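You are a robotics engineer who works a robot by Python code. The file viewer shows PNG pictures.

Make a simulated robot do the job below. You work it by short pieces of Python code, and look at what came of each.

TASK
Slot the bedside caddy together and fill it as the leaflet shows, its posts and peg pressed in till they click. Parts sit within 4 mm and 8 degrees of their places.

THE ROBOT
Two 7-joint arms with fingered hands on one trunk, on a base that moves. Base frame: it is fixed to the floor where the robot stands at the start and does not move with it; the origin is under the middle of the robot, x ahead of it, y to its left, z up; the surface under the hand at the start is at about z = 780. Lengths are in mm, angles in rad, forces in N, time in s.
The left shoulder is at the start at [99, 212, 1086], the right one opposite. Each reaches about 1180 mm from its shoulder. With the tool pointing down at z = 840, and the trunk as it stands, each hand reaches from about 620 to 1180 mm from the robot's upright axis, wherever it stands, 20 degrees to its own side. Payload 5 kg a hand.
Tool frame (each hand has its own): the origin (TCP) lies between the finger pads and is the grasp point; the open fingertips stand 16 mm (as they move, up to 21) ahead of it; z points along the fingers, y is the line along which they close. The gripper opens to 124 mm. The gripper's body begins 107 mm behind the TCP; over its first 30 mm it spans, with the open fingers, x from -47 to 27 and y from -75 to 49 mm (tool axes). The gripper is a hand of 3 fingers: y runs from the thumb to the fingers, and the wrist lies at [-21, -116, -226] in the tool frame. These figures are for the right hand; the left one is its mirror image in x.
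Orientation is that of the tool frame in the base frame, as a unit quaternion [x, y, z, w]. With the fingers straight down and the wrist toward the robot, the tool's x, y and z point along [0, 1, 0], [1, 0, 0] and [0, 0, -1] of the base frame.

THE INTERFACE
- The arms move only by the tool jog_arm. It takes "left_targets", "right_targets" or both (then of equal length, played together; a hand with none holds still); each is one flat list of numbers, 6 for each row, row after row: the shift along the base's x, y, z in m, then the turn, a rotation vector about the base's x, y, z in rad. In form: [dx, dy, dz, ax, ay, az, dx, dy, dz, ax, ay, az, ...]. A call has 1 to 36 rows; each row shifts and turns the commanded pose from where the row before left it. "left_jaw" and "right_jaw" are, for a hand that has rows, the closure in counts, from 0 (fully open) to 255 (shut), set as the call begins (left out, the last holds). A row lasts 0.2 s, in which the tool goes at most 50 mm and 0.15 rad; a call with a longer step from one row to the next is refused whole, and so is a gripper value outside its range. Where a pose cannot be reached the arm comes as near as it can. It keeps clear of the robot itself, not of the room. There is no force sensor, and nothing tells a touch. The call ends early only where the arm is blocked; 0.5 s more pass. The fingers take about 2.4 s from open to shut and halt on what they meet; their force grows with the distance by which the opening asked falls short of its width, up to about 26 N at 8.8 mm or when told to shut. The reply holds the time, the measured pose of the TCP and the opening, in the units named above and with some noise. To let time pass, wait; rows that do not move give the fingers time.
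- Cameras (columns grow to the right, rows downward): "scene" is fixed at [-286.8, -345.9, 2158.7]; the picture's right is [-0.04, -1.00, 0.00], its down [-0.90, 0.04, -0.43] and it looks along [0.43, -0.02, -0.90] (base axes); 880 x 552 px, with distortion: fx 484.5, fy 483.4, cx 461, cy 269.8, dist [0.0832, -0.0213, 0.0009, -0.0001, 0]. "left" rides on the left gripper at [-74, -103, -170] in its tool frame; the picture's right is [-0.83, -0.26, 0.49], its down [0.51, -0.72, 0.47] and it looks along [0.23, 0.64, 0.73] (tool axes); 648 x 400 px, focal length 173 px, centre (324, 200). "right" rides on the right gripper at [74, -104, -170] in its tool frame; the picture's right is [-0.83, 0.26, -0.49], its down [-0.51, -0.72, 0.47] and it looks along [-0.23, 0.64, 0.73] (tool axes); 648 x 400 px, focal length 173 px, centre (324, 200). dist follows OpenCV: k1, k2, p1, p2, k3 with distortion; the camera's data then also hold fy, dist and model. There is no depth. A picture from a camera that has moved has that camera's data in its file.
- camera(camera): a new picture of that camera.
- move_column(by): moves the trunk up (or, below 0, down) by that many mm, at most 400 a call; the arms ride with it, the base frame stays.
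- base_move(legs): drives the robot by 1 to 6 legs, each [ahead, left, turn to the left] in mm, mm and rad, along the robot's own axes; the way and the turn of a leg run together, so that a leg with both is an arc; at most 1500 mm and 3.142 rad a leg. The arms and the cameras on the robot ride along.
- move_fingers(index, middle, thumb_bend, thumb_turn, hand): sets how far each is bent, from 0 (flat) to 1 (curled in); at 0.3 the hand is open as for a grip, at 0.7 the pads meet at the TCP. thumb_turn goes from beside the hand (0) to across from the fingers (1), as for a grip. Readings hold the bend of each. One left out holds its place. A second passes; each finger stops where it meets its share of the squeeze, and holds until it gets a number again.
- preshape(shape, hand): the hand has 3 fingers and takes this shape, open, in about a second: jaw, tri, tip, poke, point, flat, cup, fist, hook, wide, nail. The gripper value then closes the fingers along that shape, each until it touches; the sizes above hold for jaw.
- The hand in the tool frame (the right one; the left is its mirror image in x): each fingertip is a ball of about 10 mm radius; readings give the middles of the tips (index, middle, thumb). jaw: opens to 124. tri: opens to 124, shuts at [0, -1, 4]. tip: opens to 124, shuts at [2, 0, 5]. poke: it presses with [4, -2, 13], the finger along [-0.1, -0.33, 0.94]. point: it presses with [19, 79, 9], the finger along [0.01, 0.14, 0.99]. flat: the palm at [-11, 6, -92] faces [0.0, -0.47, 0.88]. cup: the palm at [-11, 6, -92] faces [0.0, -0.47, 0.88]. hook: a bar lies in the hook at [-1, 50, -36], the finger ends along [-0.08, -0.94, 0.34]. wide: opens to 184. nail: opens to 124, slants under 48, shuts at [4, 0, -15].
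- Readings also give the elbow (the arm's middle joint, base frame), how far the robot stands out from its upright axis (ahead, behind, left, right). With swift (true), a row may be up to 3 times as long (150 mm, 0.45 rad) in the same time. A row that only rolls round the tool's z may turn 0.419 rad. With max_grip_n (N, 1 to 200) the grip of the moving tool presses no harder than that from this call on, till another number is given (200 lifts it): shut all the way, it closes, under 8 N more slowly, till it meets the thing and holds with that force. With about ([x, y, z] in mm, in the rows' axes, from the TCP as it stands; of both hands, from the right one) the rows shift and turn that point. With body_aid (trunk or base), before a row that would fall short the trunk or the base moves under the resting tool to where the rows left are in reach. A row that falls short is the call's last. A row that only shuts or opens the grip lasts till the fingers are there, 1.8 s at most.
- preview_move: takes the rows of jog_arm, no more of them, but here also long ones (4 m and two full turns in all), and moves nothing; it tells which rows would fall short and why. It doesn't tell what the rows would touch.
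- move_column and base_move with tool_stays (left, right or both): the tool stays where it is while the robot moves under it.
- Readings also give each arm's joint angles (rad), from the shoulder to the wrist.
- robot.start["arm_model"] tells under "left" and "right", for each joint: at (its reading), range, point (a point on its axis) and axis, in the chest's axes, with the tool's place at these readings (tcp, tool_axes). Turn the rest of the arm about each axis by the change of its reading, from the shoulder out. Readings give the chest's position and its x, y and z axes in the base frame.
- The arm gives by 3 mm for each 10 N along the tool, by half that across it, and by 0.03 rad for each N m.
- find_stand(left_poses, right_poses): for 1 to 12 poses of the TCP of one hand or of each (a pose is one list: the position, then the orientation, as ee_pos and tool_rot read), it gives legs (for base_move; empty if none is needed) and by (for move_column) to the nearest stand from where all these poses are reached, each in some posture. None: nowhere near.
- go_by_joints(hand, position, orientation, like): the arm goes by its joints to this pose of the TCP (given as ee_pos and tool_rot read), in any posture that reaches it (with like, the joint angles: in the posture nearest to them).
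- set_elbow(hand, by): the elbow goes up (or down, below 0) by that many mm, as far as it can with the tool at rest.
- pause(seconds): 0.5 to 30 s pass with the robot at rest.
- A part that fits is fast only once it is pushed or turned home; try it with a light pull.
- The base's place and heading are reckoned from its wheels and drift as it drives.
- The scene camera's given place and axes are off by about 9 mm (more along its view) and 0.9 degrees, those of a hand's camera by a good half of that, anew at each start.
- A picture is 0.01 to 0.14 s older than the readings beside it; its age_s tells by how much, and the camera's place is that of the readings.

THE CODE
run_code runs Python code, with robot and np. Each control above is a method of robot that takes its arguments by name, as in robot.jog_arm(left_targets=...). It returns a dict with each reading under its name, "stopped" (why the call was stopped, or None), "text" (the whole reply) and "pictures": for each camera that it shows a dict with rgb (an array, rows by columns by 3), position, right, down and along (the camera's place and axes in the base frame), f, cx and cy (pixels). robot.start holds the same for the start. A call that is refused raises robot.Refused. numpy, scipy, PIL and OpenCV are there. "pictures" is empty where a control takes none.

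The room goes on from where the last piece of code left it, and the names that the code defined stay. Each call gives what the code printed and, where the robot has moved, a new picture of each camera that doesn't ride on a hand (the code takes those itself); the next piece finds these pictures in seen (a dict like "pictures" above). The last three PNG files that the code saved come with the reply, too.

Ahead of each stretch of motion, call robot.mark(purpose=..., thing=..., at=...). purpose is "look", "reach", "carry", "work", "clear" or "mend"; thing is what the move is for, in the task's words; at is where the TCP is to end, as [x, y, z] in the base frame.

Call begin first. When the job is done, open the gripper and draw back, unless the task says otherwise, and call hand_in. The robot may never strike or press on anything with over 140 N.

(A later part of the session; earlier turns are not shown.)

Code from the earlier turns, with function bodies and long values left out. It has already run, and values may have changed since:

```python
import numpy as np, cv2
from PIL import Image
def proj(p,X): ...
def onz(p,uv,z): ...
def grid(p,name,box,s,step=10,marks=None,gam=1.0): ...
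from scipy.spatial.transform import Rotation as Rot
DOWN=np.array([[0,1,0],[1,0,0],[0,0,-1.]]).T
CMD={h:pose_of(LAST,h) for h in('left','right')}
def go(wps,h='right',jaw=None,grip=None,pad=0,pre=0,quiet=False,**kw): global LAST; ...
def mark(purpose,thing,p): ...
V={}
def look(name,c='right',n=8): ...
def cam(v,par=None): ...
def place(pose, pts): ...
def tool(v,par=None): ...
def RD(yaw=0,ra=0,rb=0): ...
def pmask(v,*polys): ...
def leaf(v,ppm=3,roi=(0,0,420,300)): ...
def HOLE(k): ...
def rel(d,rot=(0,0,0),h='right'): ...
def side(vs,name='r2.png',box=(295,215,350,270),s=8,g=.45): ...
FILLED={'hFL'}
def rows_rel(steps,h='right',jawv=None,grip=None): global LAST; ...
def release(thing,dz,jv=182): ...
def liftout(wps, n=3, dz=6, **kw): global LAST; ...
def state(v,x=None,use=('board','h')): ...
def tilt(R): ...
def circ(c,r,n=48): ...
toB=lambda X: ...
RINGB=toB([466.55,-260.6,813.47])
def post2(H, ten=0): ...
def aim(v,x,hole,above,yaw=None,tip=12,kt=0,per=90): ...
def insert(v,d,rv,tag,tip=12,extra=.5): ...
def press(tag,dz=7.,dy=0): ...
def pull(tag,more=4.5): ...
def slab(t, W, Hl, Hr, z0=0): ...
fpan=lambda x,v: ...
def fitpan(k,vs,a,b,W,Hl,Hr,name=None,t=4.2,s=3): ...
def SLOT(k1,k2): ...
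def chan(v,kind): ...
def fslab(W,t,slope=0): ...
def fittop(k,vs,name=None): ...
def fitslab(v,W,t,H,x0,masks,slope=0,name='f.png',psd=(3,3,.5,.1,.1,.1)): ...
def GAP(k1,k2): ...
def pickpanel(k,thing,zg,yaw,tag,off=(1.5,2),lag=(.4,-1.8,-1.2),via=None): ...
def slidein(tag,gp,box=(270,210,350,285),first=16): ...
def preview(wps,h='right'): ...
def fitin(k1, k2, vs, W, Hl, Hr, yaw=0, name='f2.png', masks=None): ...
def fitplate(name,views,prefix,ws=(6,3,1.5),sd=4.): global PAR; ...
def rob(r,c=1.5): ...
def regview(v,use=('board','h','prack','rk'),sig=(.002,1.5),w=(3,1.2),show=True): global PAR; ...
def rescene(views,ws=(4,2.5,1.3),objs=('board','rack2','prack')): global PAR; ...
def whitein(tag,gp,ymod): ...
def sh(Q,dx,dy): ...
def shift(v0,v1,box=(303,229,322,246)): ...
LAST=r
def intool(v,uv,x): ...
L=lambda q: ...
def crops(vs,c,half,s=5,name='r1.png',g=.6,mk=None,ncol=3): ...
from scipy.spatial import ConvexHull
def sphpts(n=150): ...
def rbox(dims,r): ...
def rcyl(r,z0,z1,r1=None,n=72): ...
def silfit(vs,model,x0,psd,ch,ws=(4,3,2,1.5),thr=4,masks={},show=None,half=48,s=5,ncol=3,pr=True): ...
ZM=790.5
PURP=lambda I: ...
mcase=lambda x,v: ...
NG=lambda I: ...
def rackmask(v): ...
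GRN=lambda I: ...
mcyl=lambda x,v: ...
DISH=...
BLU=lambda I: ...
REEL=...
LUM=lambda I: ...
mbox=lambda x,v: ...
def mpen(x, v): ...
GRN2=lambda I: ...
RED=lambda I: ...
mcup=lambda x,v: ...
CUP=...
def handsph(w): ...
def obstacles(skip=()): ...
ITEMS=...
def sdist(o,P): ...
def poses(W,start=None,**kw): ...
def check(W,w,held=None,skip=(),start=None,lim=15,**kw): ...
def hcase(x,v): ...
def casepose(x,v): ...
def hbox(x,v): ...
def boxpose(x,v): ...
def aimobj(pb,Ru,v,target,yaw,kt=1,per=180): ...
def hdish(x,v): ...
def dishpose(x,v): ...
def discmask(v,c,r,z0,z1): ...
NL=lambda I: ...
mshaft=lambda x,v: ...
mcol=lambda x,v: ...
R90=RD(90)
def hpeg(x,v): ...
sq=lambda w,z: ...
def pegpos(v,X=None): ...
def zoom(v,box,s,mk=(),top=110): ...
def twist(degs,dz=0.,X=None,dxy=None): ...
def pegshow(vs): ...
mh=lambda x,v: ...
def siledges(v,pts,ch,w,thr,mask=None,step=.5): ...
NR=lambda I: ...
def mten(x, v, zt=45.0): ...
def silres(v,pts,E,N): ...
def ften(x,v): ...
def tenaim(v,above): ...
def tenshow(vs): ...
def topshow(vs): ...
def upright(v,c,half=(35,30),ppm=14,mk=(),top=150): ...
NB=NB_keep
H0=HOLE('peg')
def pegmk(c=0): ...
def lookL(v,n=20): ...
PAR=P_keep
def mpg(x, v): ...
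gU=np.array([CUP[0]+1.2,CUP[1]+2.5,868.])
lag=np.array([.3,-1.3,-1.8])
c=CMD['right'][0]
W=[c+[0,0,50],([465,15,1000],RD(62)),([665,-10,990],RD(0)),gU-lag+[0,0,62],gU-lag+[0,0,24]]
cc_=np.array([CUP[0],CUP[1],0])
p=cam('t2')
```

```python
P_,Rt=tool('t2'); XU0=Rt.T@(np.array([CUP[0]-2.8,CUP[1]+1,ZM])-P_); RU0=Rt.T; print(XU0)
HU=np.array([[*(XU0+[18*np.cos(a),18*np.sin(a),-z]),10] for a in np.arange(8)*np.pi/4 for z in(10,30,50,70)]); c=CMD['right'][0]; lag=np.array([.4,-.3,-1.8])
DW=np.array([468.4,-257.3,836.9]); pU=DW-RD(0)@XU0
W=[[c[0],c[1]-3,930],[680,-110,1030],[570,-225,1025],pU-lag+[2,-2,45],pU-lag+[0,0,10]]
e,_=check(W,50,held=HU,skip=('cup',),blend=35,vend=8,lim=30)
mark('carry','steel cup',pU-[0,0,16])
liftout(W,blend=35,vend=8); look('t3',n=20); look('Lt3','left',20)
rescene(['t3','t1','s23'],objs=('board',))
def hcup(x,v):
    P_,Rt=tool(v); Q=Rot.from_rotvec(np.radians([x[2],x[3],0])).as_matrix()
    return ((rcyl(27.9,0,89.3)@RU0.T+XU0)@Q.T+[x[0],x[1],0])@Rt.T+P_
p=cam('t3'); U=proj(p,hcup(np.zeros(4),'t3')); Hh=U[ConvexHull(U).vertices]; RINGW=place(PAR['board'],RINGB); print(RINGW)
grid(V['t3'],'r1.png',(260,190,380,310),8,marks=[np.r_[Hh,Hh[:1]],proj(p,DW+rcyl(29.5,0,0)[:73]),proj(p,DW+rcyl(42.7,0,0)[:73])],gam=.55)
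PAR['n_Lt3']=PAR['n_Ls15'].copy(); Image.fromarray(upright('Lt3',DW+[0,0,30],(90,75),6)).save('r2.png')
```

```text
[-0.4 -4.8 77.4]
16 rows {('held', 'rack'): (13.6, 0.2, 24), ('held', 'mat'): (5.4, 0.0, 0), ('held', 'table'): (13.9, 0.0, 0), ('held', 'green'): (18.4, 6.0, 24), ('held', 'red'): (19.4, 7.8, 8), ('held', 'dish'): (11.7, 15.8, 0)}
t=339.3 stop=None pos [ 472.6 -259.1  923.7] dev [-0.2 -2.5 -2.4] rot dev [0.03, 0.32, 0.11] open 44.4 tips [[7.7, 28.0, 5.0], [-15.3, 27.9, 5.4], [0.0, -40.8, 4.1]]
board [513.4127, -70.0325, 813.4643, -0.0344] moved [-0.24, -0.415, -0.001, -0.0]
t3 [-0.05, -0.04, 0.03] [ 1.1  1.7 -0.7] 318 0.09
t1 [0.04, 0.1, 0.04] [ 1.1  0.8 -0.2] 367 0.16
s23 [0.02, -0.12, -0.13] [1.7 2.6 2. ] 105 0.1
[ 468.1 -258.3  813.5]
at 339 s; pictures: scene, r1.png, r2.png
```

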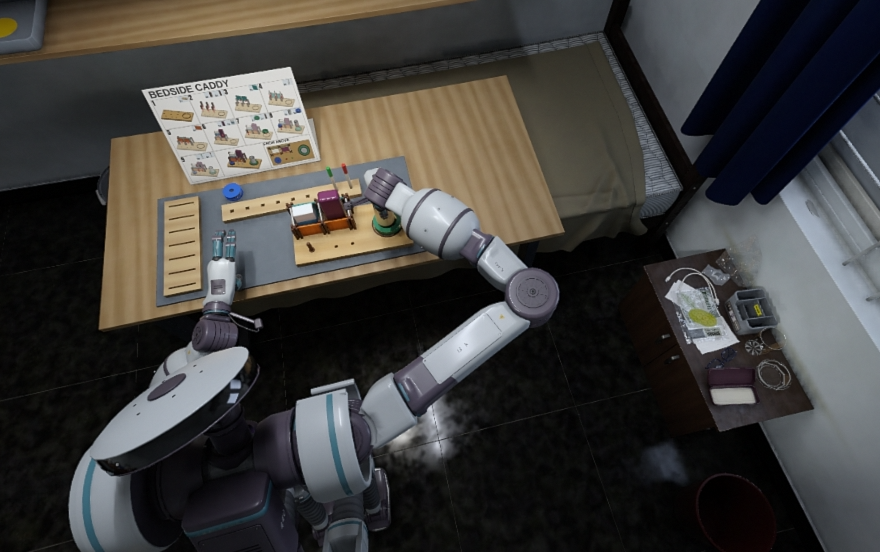

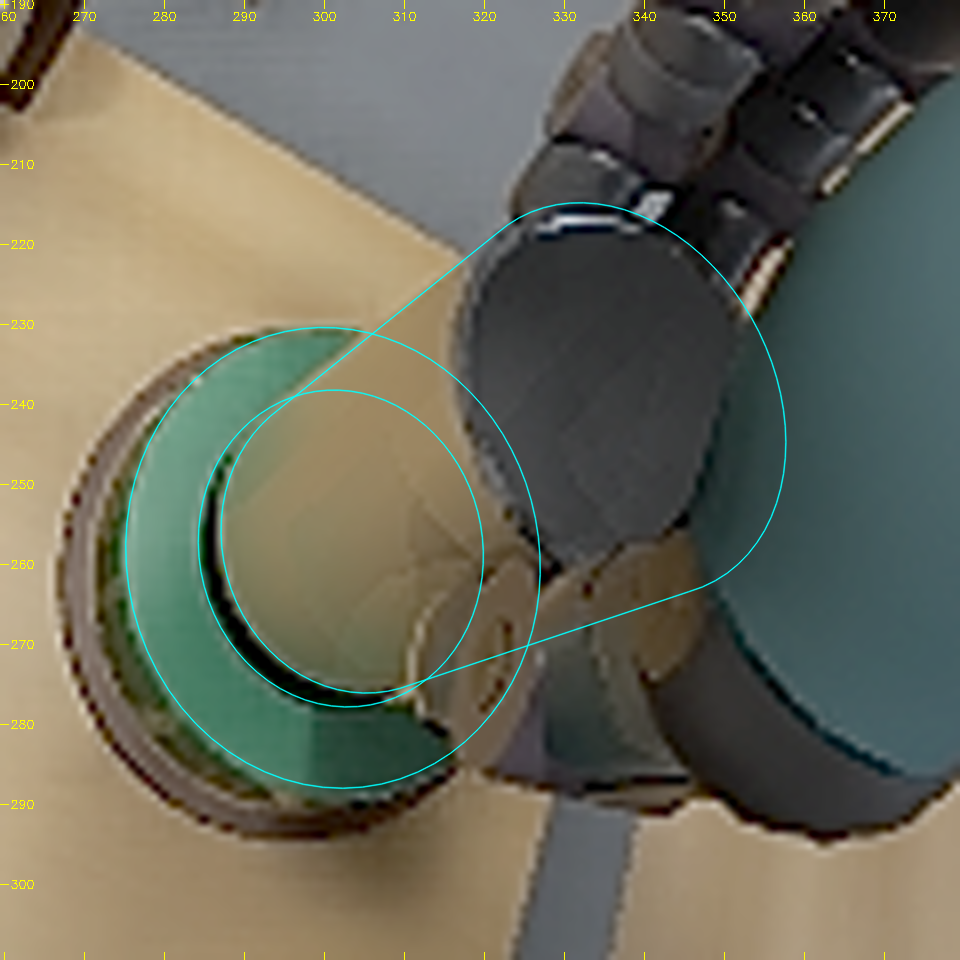

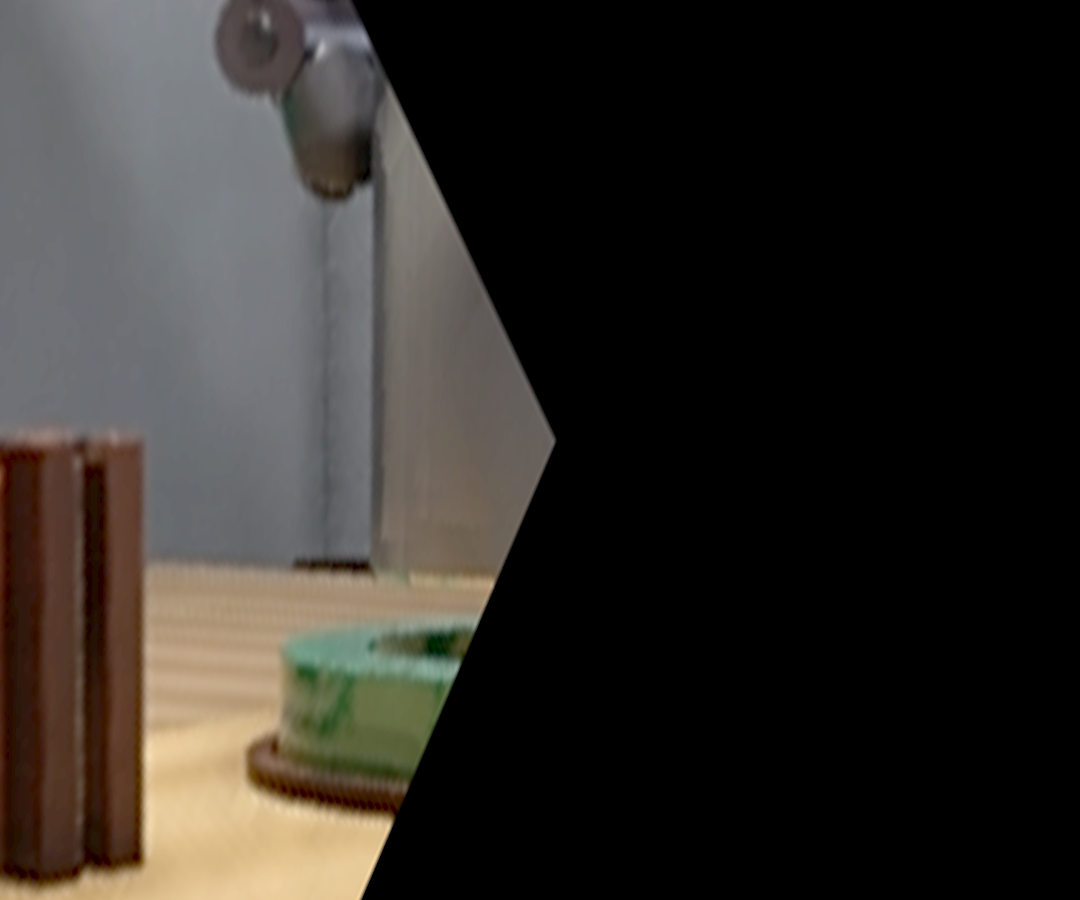

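```python
M1=np.ones((400,648),np.uint8); M1[247:280,280:308]=0
xu=silfit(['t3'],hcup,np.zeros(4),[.7,.7,2,2],lambda I:I[...,0],ws=(1.5,1.2),thr=6,masks={'t3':M1})
xi=silfit(['t3'],lambda x,v:rcyl(x[2],836.9,836.9)+[x[0],x[1],0],[*DW[:2],29.5],[3,3,.5],NL,ws=(1.5,1.2),thr=6,masks={'t3':M1})
M2=np.ones((400,648),np.uint8); M2[225:250,270:303]=0; M2[250:292,270:298]=0
xo=silfit(['t3'],lambda x,v:rcyl(x[2],836.9,836.9)+[x[0],x[1],0],[*DW[:2],42.7],[3,3,.3],lambda I:I[...,1]-I[...,0]*.5+I[...,2]*.5,ws=(1.5,1.2),thr=4,masks={'t3':M2})
def cuppose(x,v):
    P_,Rt=tool(v); Q=Rot.from_rotvec(np.radians([x[2],x[3],0])).as_matrix(); return P_+Rt@(Q@XU0+[x[0],x[1],0]),Rt@Q@RU0
pb,Ru=cuppose(xu,'t3'); print(pb,tilt(Ru),tool('t3')[0]-CMD['right'][0])
```

```text
fit [0.199, -0.189, -0.024, 0.636] sd [0.66, 0.63, 0.53, 0.55] [('t3', 85, 0.13)]
fit [468.463, -258.326, 30.033] sd [0.21, 0.15, 0.2] [('t3', 94, 0.13)]
fit [466.946, -257.041, 42.447] sd [0.08, 0.14, 0.12] [('t3', 170, 0.33)]
[ 467.6 -256.   846.2] [ 0.8  0.1 -0.1] [ 0.1 -0.  -2.5]
at 339 s; pictures: none, as the robot has not moved
```

```python
d=np.array([467.8,-257.6,0])-pb
rows_rel([[d[0],d[1],-2,-.5,0,0],[0,.6,-4],[0,0,-4],[0,0,-4],[0,0,-4.5],[0,0,-3.5],[0,0,-2.5],[0,0,-1.7],[0,0,0]]); state('t4',use=('board','h','rk')); pb,Ru=cuppose(xu,'t4'); print(pb,tilt(Ru))
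p=cam('t4'); U=proj(p,hcup(xu,'t4')); Hh=U[ConvexHull(U).vertices]
grid(V['t4'],'r1.png',(260,190,380,310),7,marks=[np.r_[Hh,Hh[:1]],proj(p,np.array([467.8,-257.6,836.9])+rcyl(29.5,0,0)[:73])],gam=.55)
lookL('Lt4'); Image.fromarray(np.hstack([upright(v,DW+[0,0,30],(90,75),4) for v in('Lt3','Lt4')])).save('r2.png')
```

```text
t=341.3 stop=None pos [ 472.4 -259.9  896. ] dev [-0.6 -2.2 -3.9] rot dev [-0.02, 0.46, 0.1] open 44.4 tips [[7.7, 28.0, 5.0], [-15.3, 27.9, 5.4], [0.0, -40.8, 4.1]]
t4 tool [473.12, -257.68, 896.65] lag [0.18, -0.03, -3.22] rot [-0.5  0.4  0.1] part [469.16, -258.63, 847.6]
[ 467.7 -257.7  819.3] [ 0.3  0.2 -0. ]
at 341 s; pictures: scene, r1.png, r2.png
```

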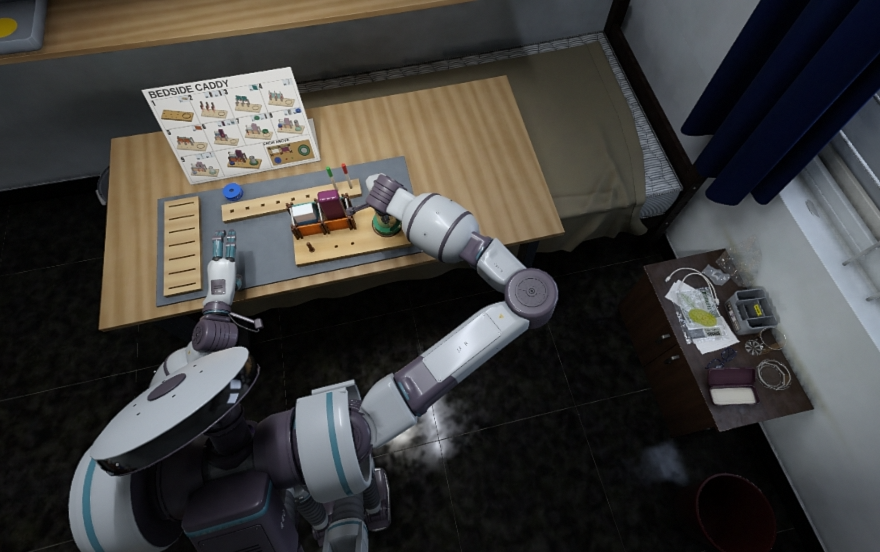

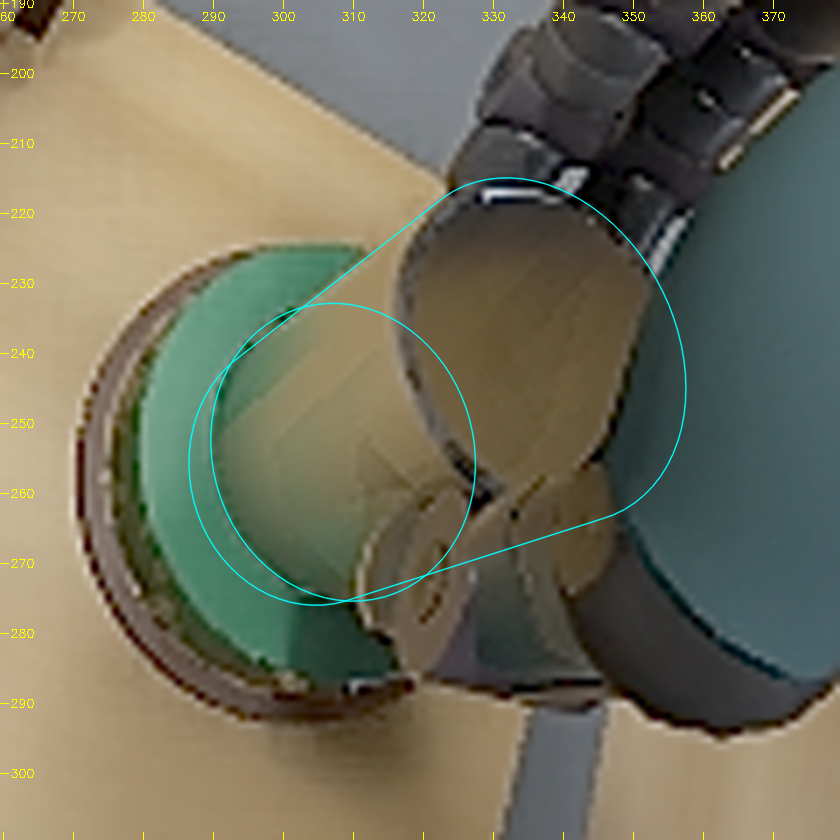

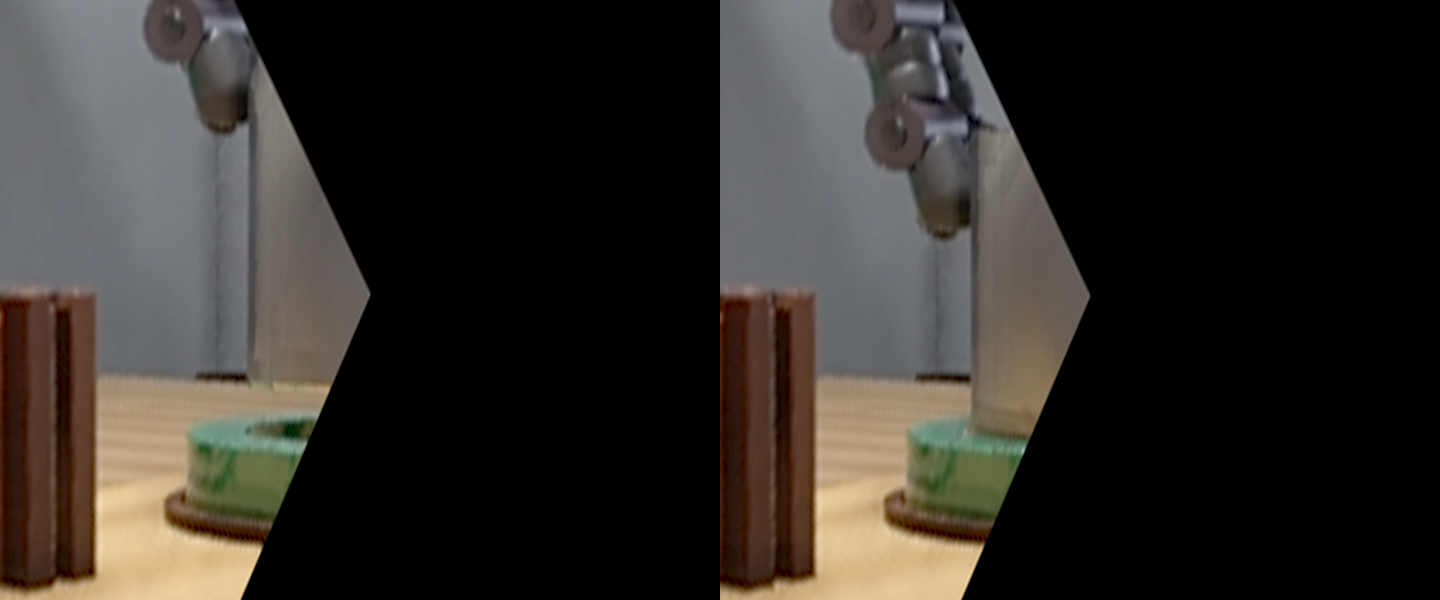

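```python
rows_rel([[0,0,-1.4],[0,0,-1.2],[0,0,0]]); state('t5',use=('board','h','rk')); pb,Ru=cuppose(xu,'t5'); print(pb,tilt(Ru))
side(['t4','t5'],box=(295,205,365,290),s=7)
```

```text
t=342.0 stop=None pos [ 473.4 -259.3  894.6] dev [ 0.5 -1.6 -2.7] rot dev [0.03, 0.21, 0.11] open 44.4 tips [[7.7, 28.0, 5.0], [-15.3, 27.9, 5.4], [0.0, -40.8, 4.1]]
t5 tool [473.22, -257.52, 895.82] lag [0.27, 0.13, -1.45] rot [-0.6  0.3  0.1] part [469.31, -258.47, 846.77]
[ 467.9 -257.6  818.5] [ 0.2  0.2 -0. ]
at 342 s; pictures: scene, r2.png
```

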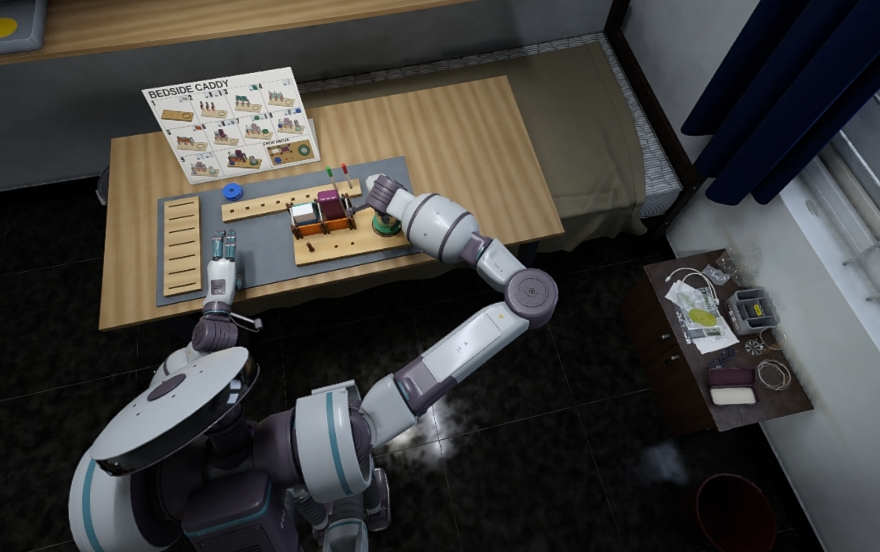

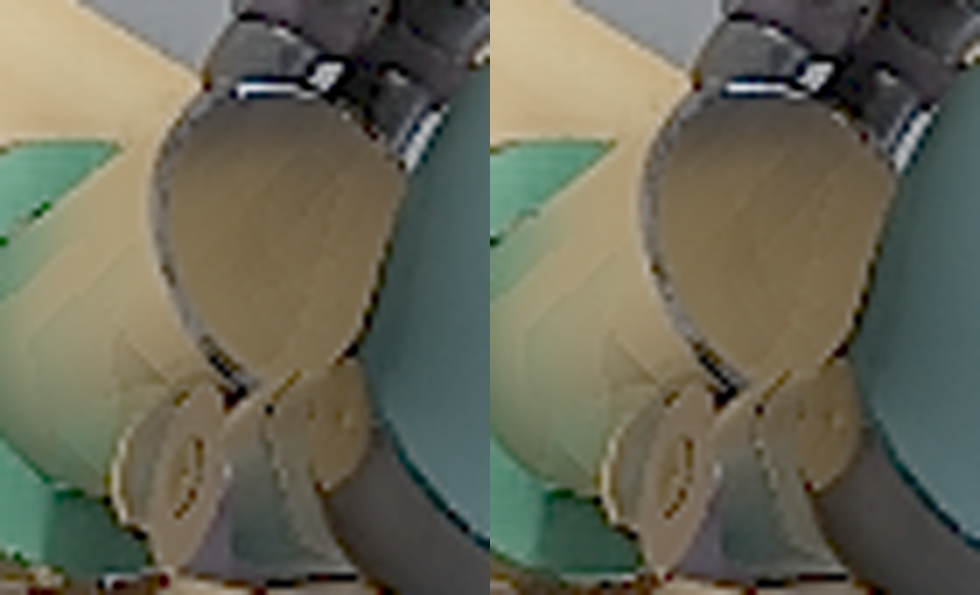

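```python
release('steel cup',0,92); look('t6')
ITEMS['cup']=('cyl',np.array([467.9,-257.6]),28,818,908.5); ITEMS['lefthand']=('box',np.array([340,200,890.]),0,np.array([150,55,75.]))
gR=np.array([REEL[0]-2.5,REEL[1]+2,807.5]); lag=np.array([.8,.5,-2]); c=CMD['right'][0]
W=[c+[0,0,60],([530,-200,1012],RD(15)),([660,120,985],RD(80)),(gR-lag+[0,0,85],R90),gR-lag+[0,0,24]]
e,_=check(W+[gR],80,blend=35,vend=8,lim=25)
preview([(W[0],CMD['right'][1]),W[1],W[2],(gR,R90),([560,80,900],R90),(H0+[0,0,20],R90)])
side(['t5','t6'],box=(295,205,365,290),s=7)
```

```text
t=344.3 stop=None pos [ 473.  -258.8  896.3] dev [ 0.1 -1.1 -1. ] rot dev [0.06, 0.53, 0.1] open 82.5 tips [[7.7, 49.1, 4.5], [-15.3, 47.8, 5.2], [-0.2, -51.1, 3.9]]
22 rows {('hand', 'cup'): (6.0, 0.8, 12), ('hand', 'reel'): (9.6, 21.8, 12), ('hand', 'mat'): (1.5, 21.8, 0), ('hand', 'table'): (10.0, 21.8, 0)}
every row is in reach
right fingertips at the last pose, as now bent (base frame): [[409.0, 113.0, 827.0], [433.0, 118.0, 827.0], [437.0, 17.0, 828.0]]
at 344 s; pictures: scene, r2.png
```

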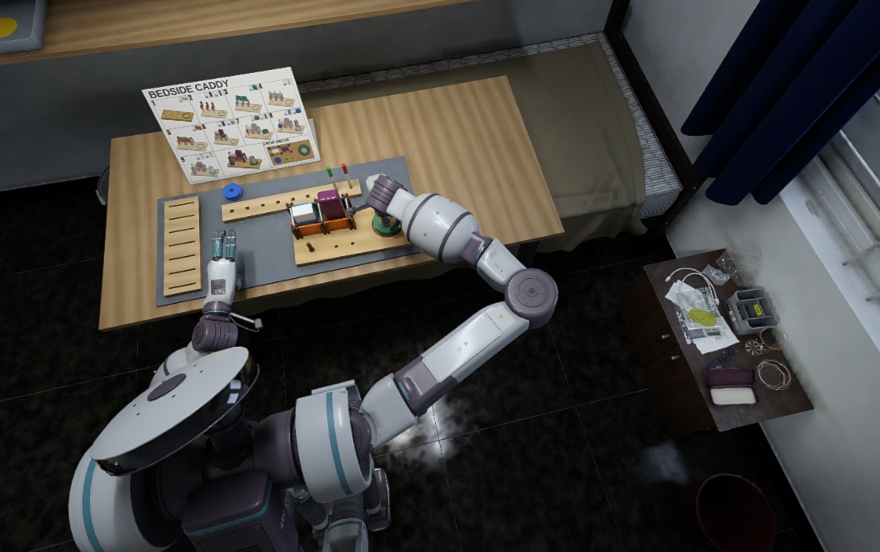

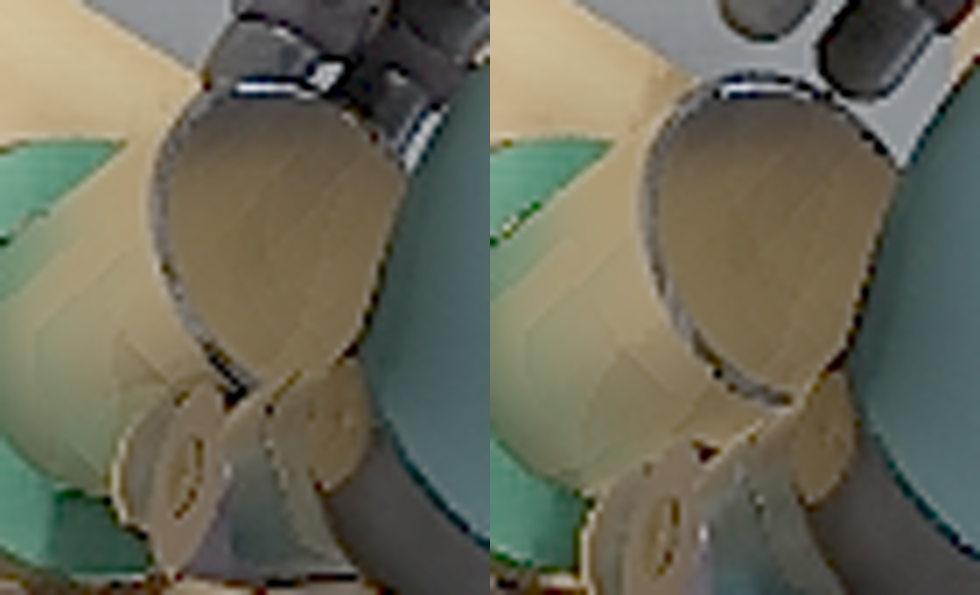

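```python
mark('reach','blue reel',gR)
r=go(W,blend=35,vend=8,pad=1); state('u1',use=('rk','rack2','prack','mat')); print(gR-tool('u1')[0],LAST['right_elbow'])
HMR=pmask('u1',[[303,285],[312,268],[335,262],[345,240],[345,222],[324,212],[335,150],[440,130],[460,340],[300,340]])
R2_=silfit(['u1'],mcyl,REEL,[4,4,.05,.05],BLU,ws=(3,2,1.5),thr=4,masks={'u1':HMR})
xb_=silfit(['u1'],lambda x,v:rcyl(x[2],811,811)+[x[0],x[1],0],[*REEL[:2],6.6],[3,3,1],lambda I:-I[...,2],ws=(2,1.5),thr=3)
p=cam('u1'); cc_=np.array([R2_[0],R2_[1],0])
grid(V['u1'],'r1.png',(280,195,380,300),8,marks=[proj(p,cc_+rcyl(27.5,811,811)[:73]),proj(p,cc_+rcyl(6.6,811,811)[:73]),proj(p,cc_+rcyl(27.5,ZM,ZM)[:73])],gam=.5)
```

```text
t=349.1 stop=None pos [708.  199.9 832.1] dev [ 0.  -3.6 -1.4] rot dev [-0.34, 0.03, -0.14] open 82.5 tips [[7.7, 49.1, 4.5], [-15.3, 47.8, 5.2], [-0.2, -51.1, 3.9]]
u1 tool [708.83, 202.01, 832.5] lag [0.88, -1.42, -1.0] rot [-0.2  0.1 89.7] part [709.34, 198.19, 783.43]
[ -0.1   1.9 -25. ] [301.7, 26.3, 1070.8]
fit [711.292, 202.244, 27.523, 811.007] sd [0.06, 0.05, 0.04, 0.05] [('u1', 187, 0.19)]
fit [711.263, 201.569, 6.736] sd [0.08, 0.08, 0.06] [('u1', 62, 0.15)]
at 349 s; pictures: scene, r1.png
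```

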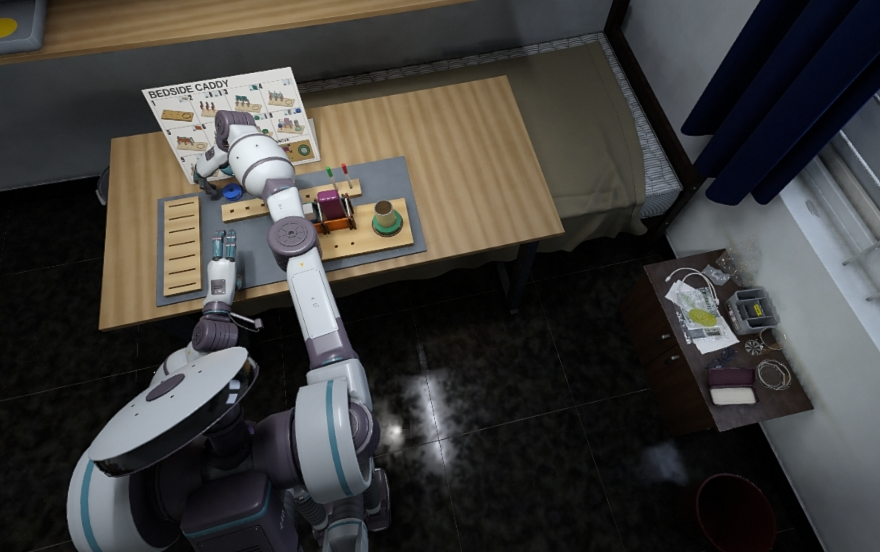

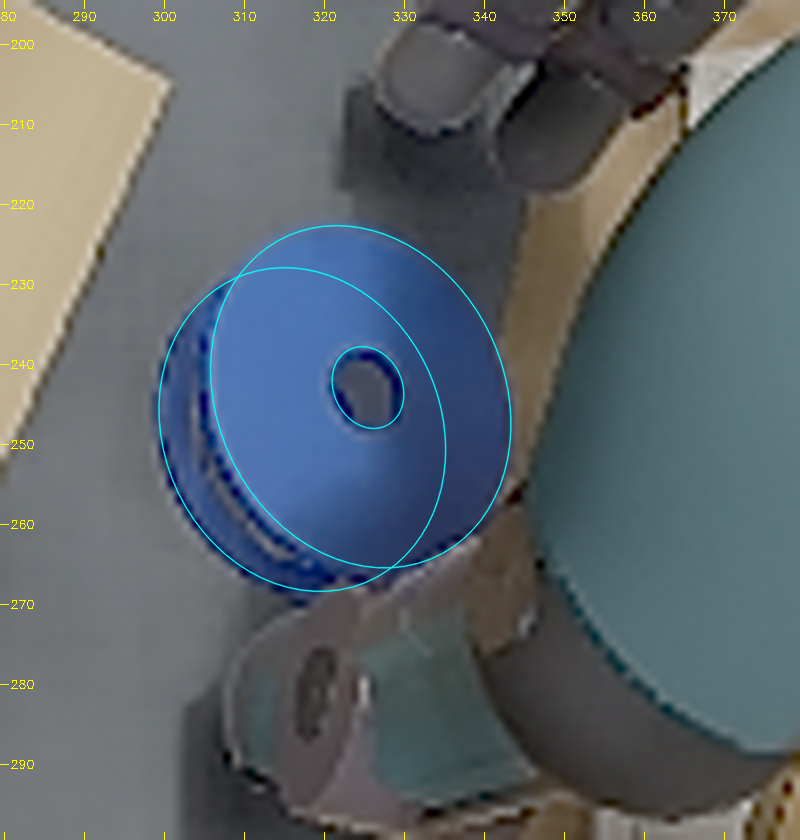

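```python
r=go([rel([0,1.3,-24.4])],vmax=11,acc=6,vend=4)
rows_rel([[0,0,0]]*5,jawv=255,grip=8); state('u2',use=('rk','rack2','prack','mat')); print(gR-tool('u2')[0])
lookL('Lu2'); Image.fromarray(upright('Lu2',np.array([711,202,815.]),(70,45),7)).save('r2.png')
p=cam('u2')
grid(V['u2'],'r1.png',(280,195,380,300),8,marks=[proj(p,cc_+rcyl(27.5,811,811)[:73]),proj(p,cc_+rcyl(6.6,811,811)[:73]),proj(p,cc_+rcyl(27.5,ZM,ZM)[:73])],gam=.5)
```

```text
t=350.7 stop=None pos [708.2 201.6 807.4] dev [ 0.3 -3.2 -1.7] rot dev [-0.34, 0.03, -0.14] open 82.5 tips [[7.7, 49.1, 4.5], [-15.3, 47.8, 5.2], [-0.2, -51.1, 3.9]]
t=353.2 stop=None pos [708.1 202.  807.4] dev [ 0.1 -2.7 -1.7] rot dev [-0.34, 0.03, -0.14] open 40.3 tips [[8.2, 24.8, 5.4], [-15.9, 26.0, 5.3], [0.7, -36.8, 3.0]]
u2 tool [709.4, 204.27, 808.3] lag [1.45, -0.45, -0.8] rot [-0.2  0.1 89.6] part [709.91, 200.41, 759.24]
[-0.6 -0.3 -0.8]
at 353 s; pictures: scene, r2.png, r1.png
```

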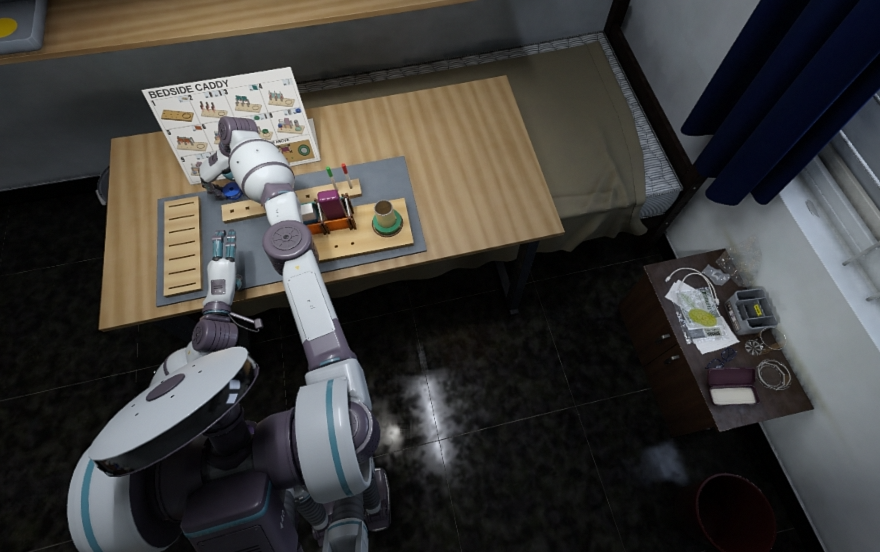

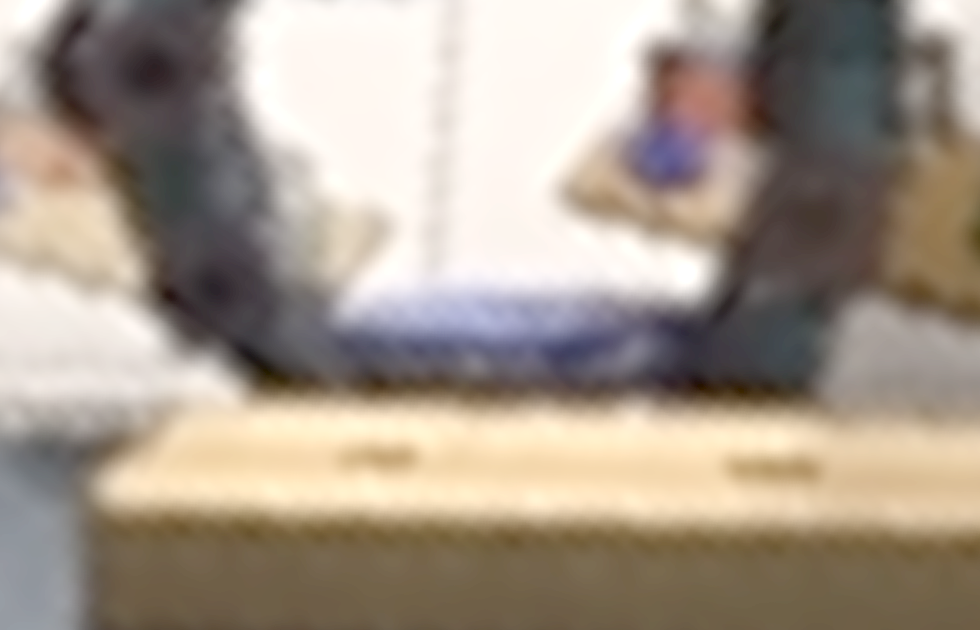

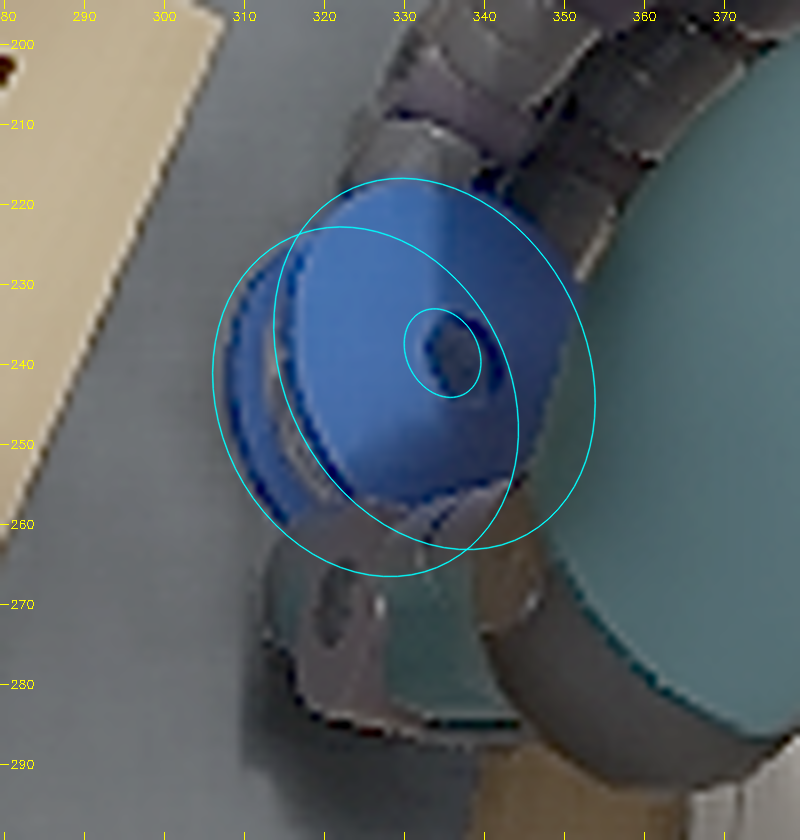

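```python
XR0=np.array([-4.3,-3.8,16.8]); H0=HOLE('peg'); c=CMD['right'][0]; lag=np.array([1.5,1.2,-1.7]); pR=H0-R90@XR0
HR=np.array([[*(XR0+[18*np.cos(a),18*np.sin(a),-10]),10] for a in np.arange(8)*np.pi/4])
W=[[c[0]-2,c[1]-2,880],[560,95,945],[440,30,925],pR-lag+[0,2,75],pR-lag+[0,0,52]]
e,_=check(W,42,held=HR,skip=('reel',),blend=30,vend=7,lim=25); check([pR+[0,0,2.5]],70,skip=('reel',),start=e,lim=25)
mark('carry','blue reel',pR+[0,0,2.5])
liftout(W,blend=30,vend=7); state('u3',use=('board','h','rk','prack'))
look('Lu3','left',20); NB_keep=NB.copy(); NB=np.zeros(6); regview('Lu3',use=('board','rack2','rk'),w=(4,2.5,1.2),sig=(.004,3)); NB=NB_keep
def hreel(x,v,r=27.5,z0=0,z1=20.5):
    P_,Rt=tool(v if v[0]!='L' else v[1:]); Q=Rot.from_rotvec(np.radians([x[3],x[4],0])).as_matrix()
    return ((rcyl(r,z0-10,z1-10)@DOWN.T)@Q.T+XR0-[0,0,10]+x[:3])@Rt.T+P_
x0=np.zeros(5); p=cam('u3'); mk=[hreel(x0,'u3')[:72],hreel(x0,'u3')[72:],hreel(x0,'u3',6.7)[72:]]
grid(V['u3'],'r1.png',(285,200,375,295),9,marks=[proj(p,m) for m in mk],gam=.5)
Image.fromarray(upright('Lu3',H0+[0,0,45],(55,50),9,[(m,(255,255,0)) for m in mk[:2]]+[(np.array([H0,H0+[0,0,43]]),(0,255,0))])).save('r2.png')
```

```text
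16 rows {('hand', 'rack'): (24.4, 0.0, 1), ('hand', 'mat'): (5.7, 0.0, 0), ('hand', 'table'): (14.2, 0.0, 0), ('hand', 'lefthand'): (15.5, 8.8, 2), ('hand', 'box'): (18.0, 9.8, 12), ('hand', 'peg'): (22.9, 15.8, 12), ('held', 'rack'): (21.3, 0.5, 0), ('held', 'mat'): (4.4, 0.0, 0), ('held', 'table'): (12.9, 0.0, 0), ('held', 'box'): (21.5, 10.2, 5), ('held', 'peg'): (12.6, 15.8, 3)}
4 rows {('hand', 'FL'): (23.3, 3.8, 9), ('hand', 'board'): (3.8, 3.8, 0), ('hand', 'case'): (19.5, 3.8, 19)}
t=357.2 stop=None pos [425.  -17.5 880.9] dev [-0.6 -2.6 -3.1] rot dev [-0.09, 0.24, 0.09] open 40.3 tips [[9.2, 24.8, 5.2], [-16.8, 25.2, 4.8], [0.7, -36.8, 3.0]]
u3 tool [426.9, -14.35, 881.38] lag [1.25, 0.49, -2.58] rot [ 0.2  0.2 90. ] part [427.15, -17.99, 832.3]
Lu3 view corr [-0.06, -0.06, 0.06] [3.21, 1.62, 1.11] n 128 res 0.16
at 357 s; pictures: scene, r1.png, r2.png
```

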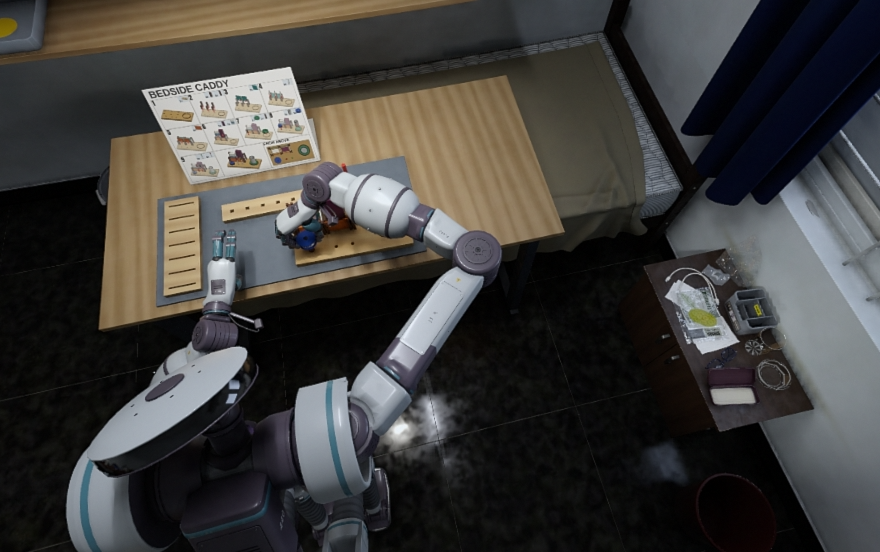

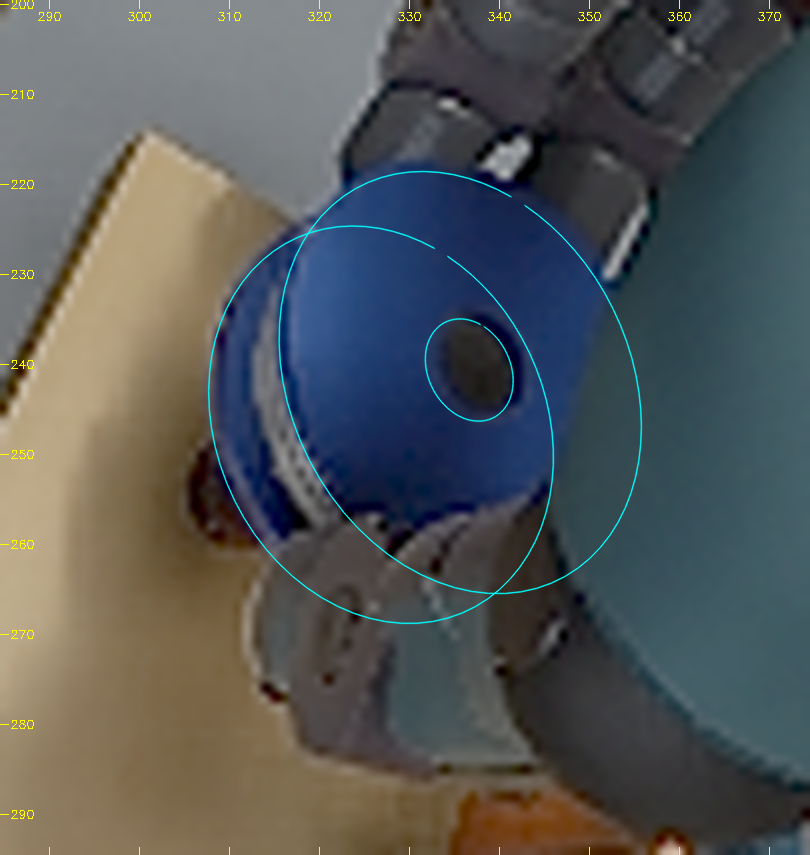

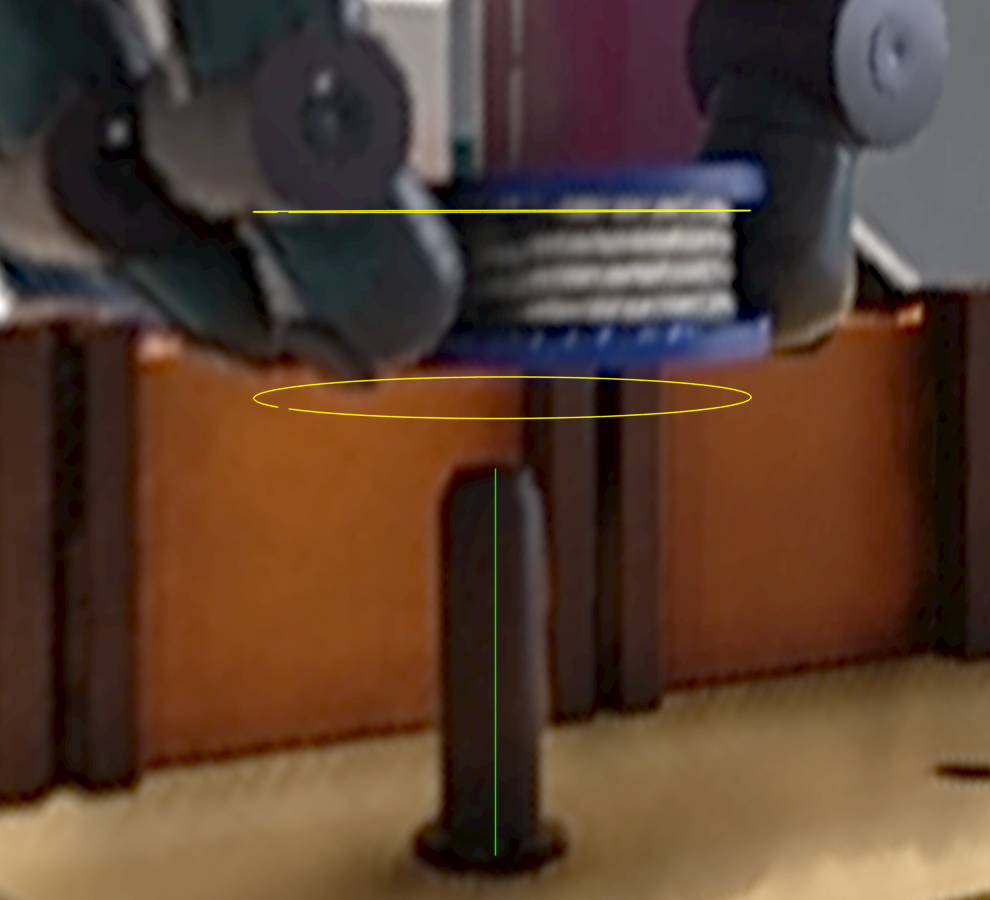

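```python
import inspect
print(ITEMS); print(CMD); print(H0, XR0)
c=onz(cam('u3'),np.array([337.8,240.2]),890); print(c, tool('u3'))
```

```text
{'green': ('cyl', array([ 632.8, -121.9]), 5.5, 809, 930.6), 'red': ('cyl', array([ 633.4, -168.7]), 5.5, 809, 930.6), 'cup': ('cyl', array([ 467.9, -257.6]), 28, 818, 908.5), 'dish': ('cyl', array([ 468.3, -257.9]), 43, 813, 837), 'reel': ('cyl', array([711.2, 201.9]), 27.5, 790, 811), 'peg': ('cyl', array([431.7, -17. ]), 5.5, 813, 857), 'box': ('box', array([515.1, -28.8, 865.8]), np.float64(-0.034294342976391085), array([16.6, 29.3, 52.3])), 'case': ('box', array([ 512.3, -110.4,  888.5]), np.float64(-0.034294342976391085), array([18, 29, 75])), 'lefthand': ('box', array([340., 200., 890.]), 0, array([150.,  55.,  75.]))}
{'left': (array([425., 185., 880.]), array([[ 0.1,  0.6,  0.8],
       [ 1. , -0.2,  0. ],
       [ 0.1,  0.8, -0.6]])), 'right': (array([425.7, -14.8, 884. ]), array([[-1.,  0.,  0.],
       [ 0.,  1.,  0.],
       [ 0.,  0., -1.]]))}
[431.5 -17.4 813.5] [-4.3 -3.8 16.8]
[430. -20. 890.] (array([426.9, -14.4, 881.4]), array([[-1., -0., -0.],
       [-0.,  1.,  0.],
       [ 0.,  0., -1.]]))
at 357 s; pictures: none, as the robot has not moved
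```

```python
BLUE=lambda a:(a[...,2].astype(float)-a[...,0].astype(float))
x=np.array([1.2,-1.8,-5,0,0])
def ring(c,r,n=48): t=np.linspace(0,2*np.pi,n+1); return np.array(c)+np.c_[r*np.cos(t),r*np.sin(t),0*t]
def reelmk(x,v):
    P_,Rt=tool(v); Q=Rot.from_rotvec(np.radians([x[3],x[4],0])).as_matrix()
    f=lambda r,z:((ring([0,0,z-10],r)@DOWN.T)@Q.T+XR0-[0,0,10]+x[:3])@Rt.T+P_
    return [f(27.5,0),f(27.5,20.5),f(6.7,20.5),f(6.7,0)]
m=reelmk(x,'u3')
a=zoom('u3',np.array([300,200,380,280]),9,[(q,(0,255,255)) for q in m],top=200)
b=upright('Lu3',np.array([431.4,-17.4,868.]),(45,36),10,[(q,(0,255,255)) for q in m]+[(ring(H0+[0,0,40],5.5),(255,255,0))])
Image.fromarray(np.hstack([a,b])).save('r1.png')
```

```text
at 357 s; pictures: r1.png
```

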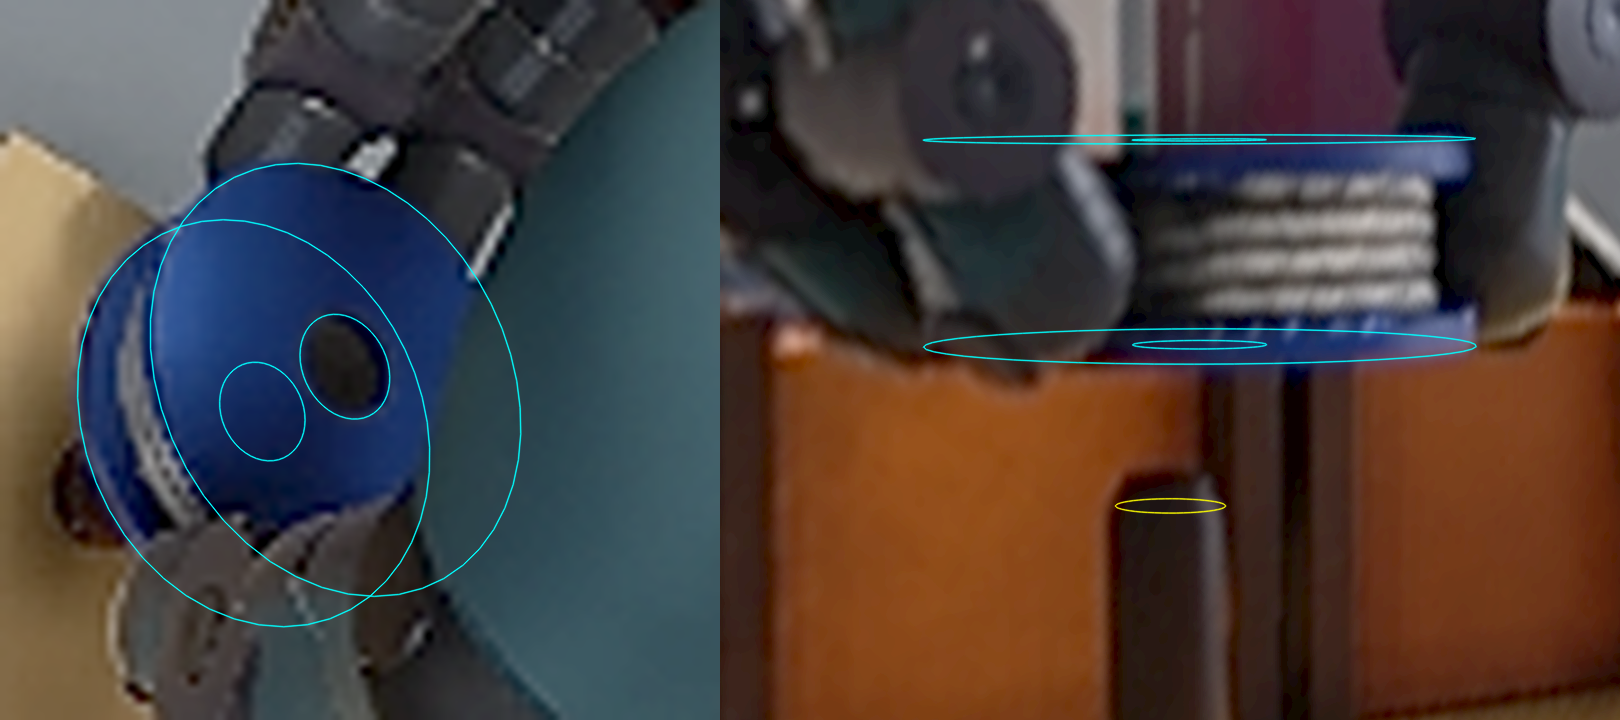

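```python
XRf=x.copy()
mark('carry','blue reel',[428,-12,831])
go([rel([1.2,2.4,-9.5])],pad=1)
state('u4'); lookL('Lu4'); PAR['n_Lu4']=PAR['n_Lu3'].copy()
def showreel(v,name='r1.png',zc=860):
    m=reelmk(XRf,v)
    a=zoom(v,np.array([300,200,380,280]),9,[(q,(0,255,255)) for q in m]+[(ring(H0+[0,0,43],3.7),(255,255,0))],top=200)
    b=upright('L'+v,np.array([431.4,-17.4,zc*1.]),(45,36),10,[(q,(0,255,255)) for q in m]+[(ring(H0+[0,0,40],5.5),(255,255,0))])
    Image.fromarray(np.hstack([a,b])).save(name); print('bore bottom',m[3][:-1].mean(0).round(2).tolist(),'top',m[2][:-1].mean(0).round(2).tolist())
showreel('u4')
```

```text
t=357.8 stop=None pos [427.  -16.  872.3] dev [ 0.1 -3.6 -2.2] rot dev [-0.19, 0.36, 0.21] open 40.3 tips [[9.2, 24.8, 5.2], [-16.8, 25.2, 4.8], [0.7, -36.8, 3.0]]
u4 tool [427.68, -11.44, 871.68] lag [0.83, 1.0, -2.78] rot [ 0.1  0.2 90. ] part [427.99, -15.15, 822.61]
bore bottom [430.74, -17.05, 859.88] top [430.81, -17.03, 880.38]
at 358 s; pictures: scene, r1.png
```

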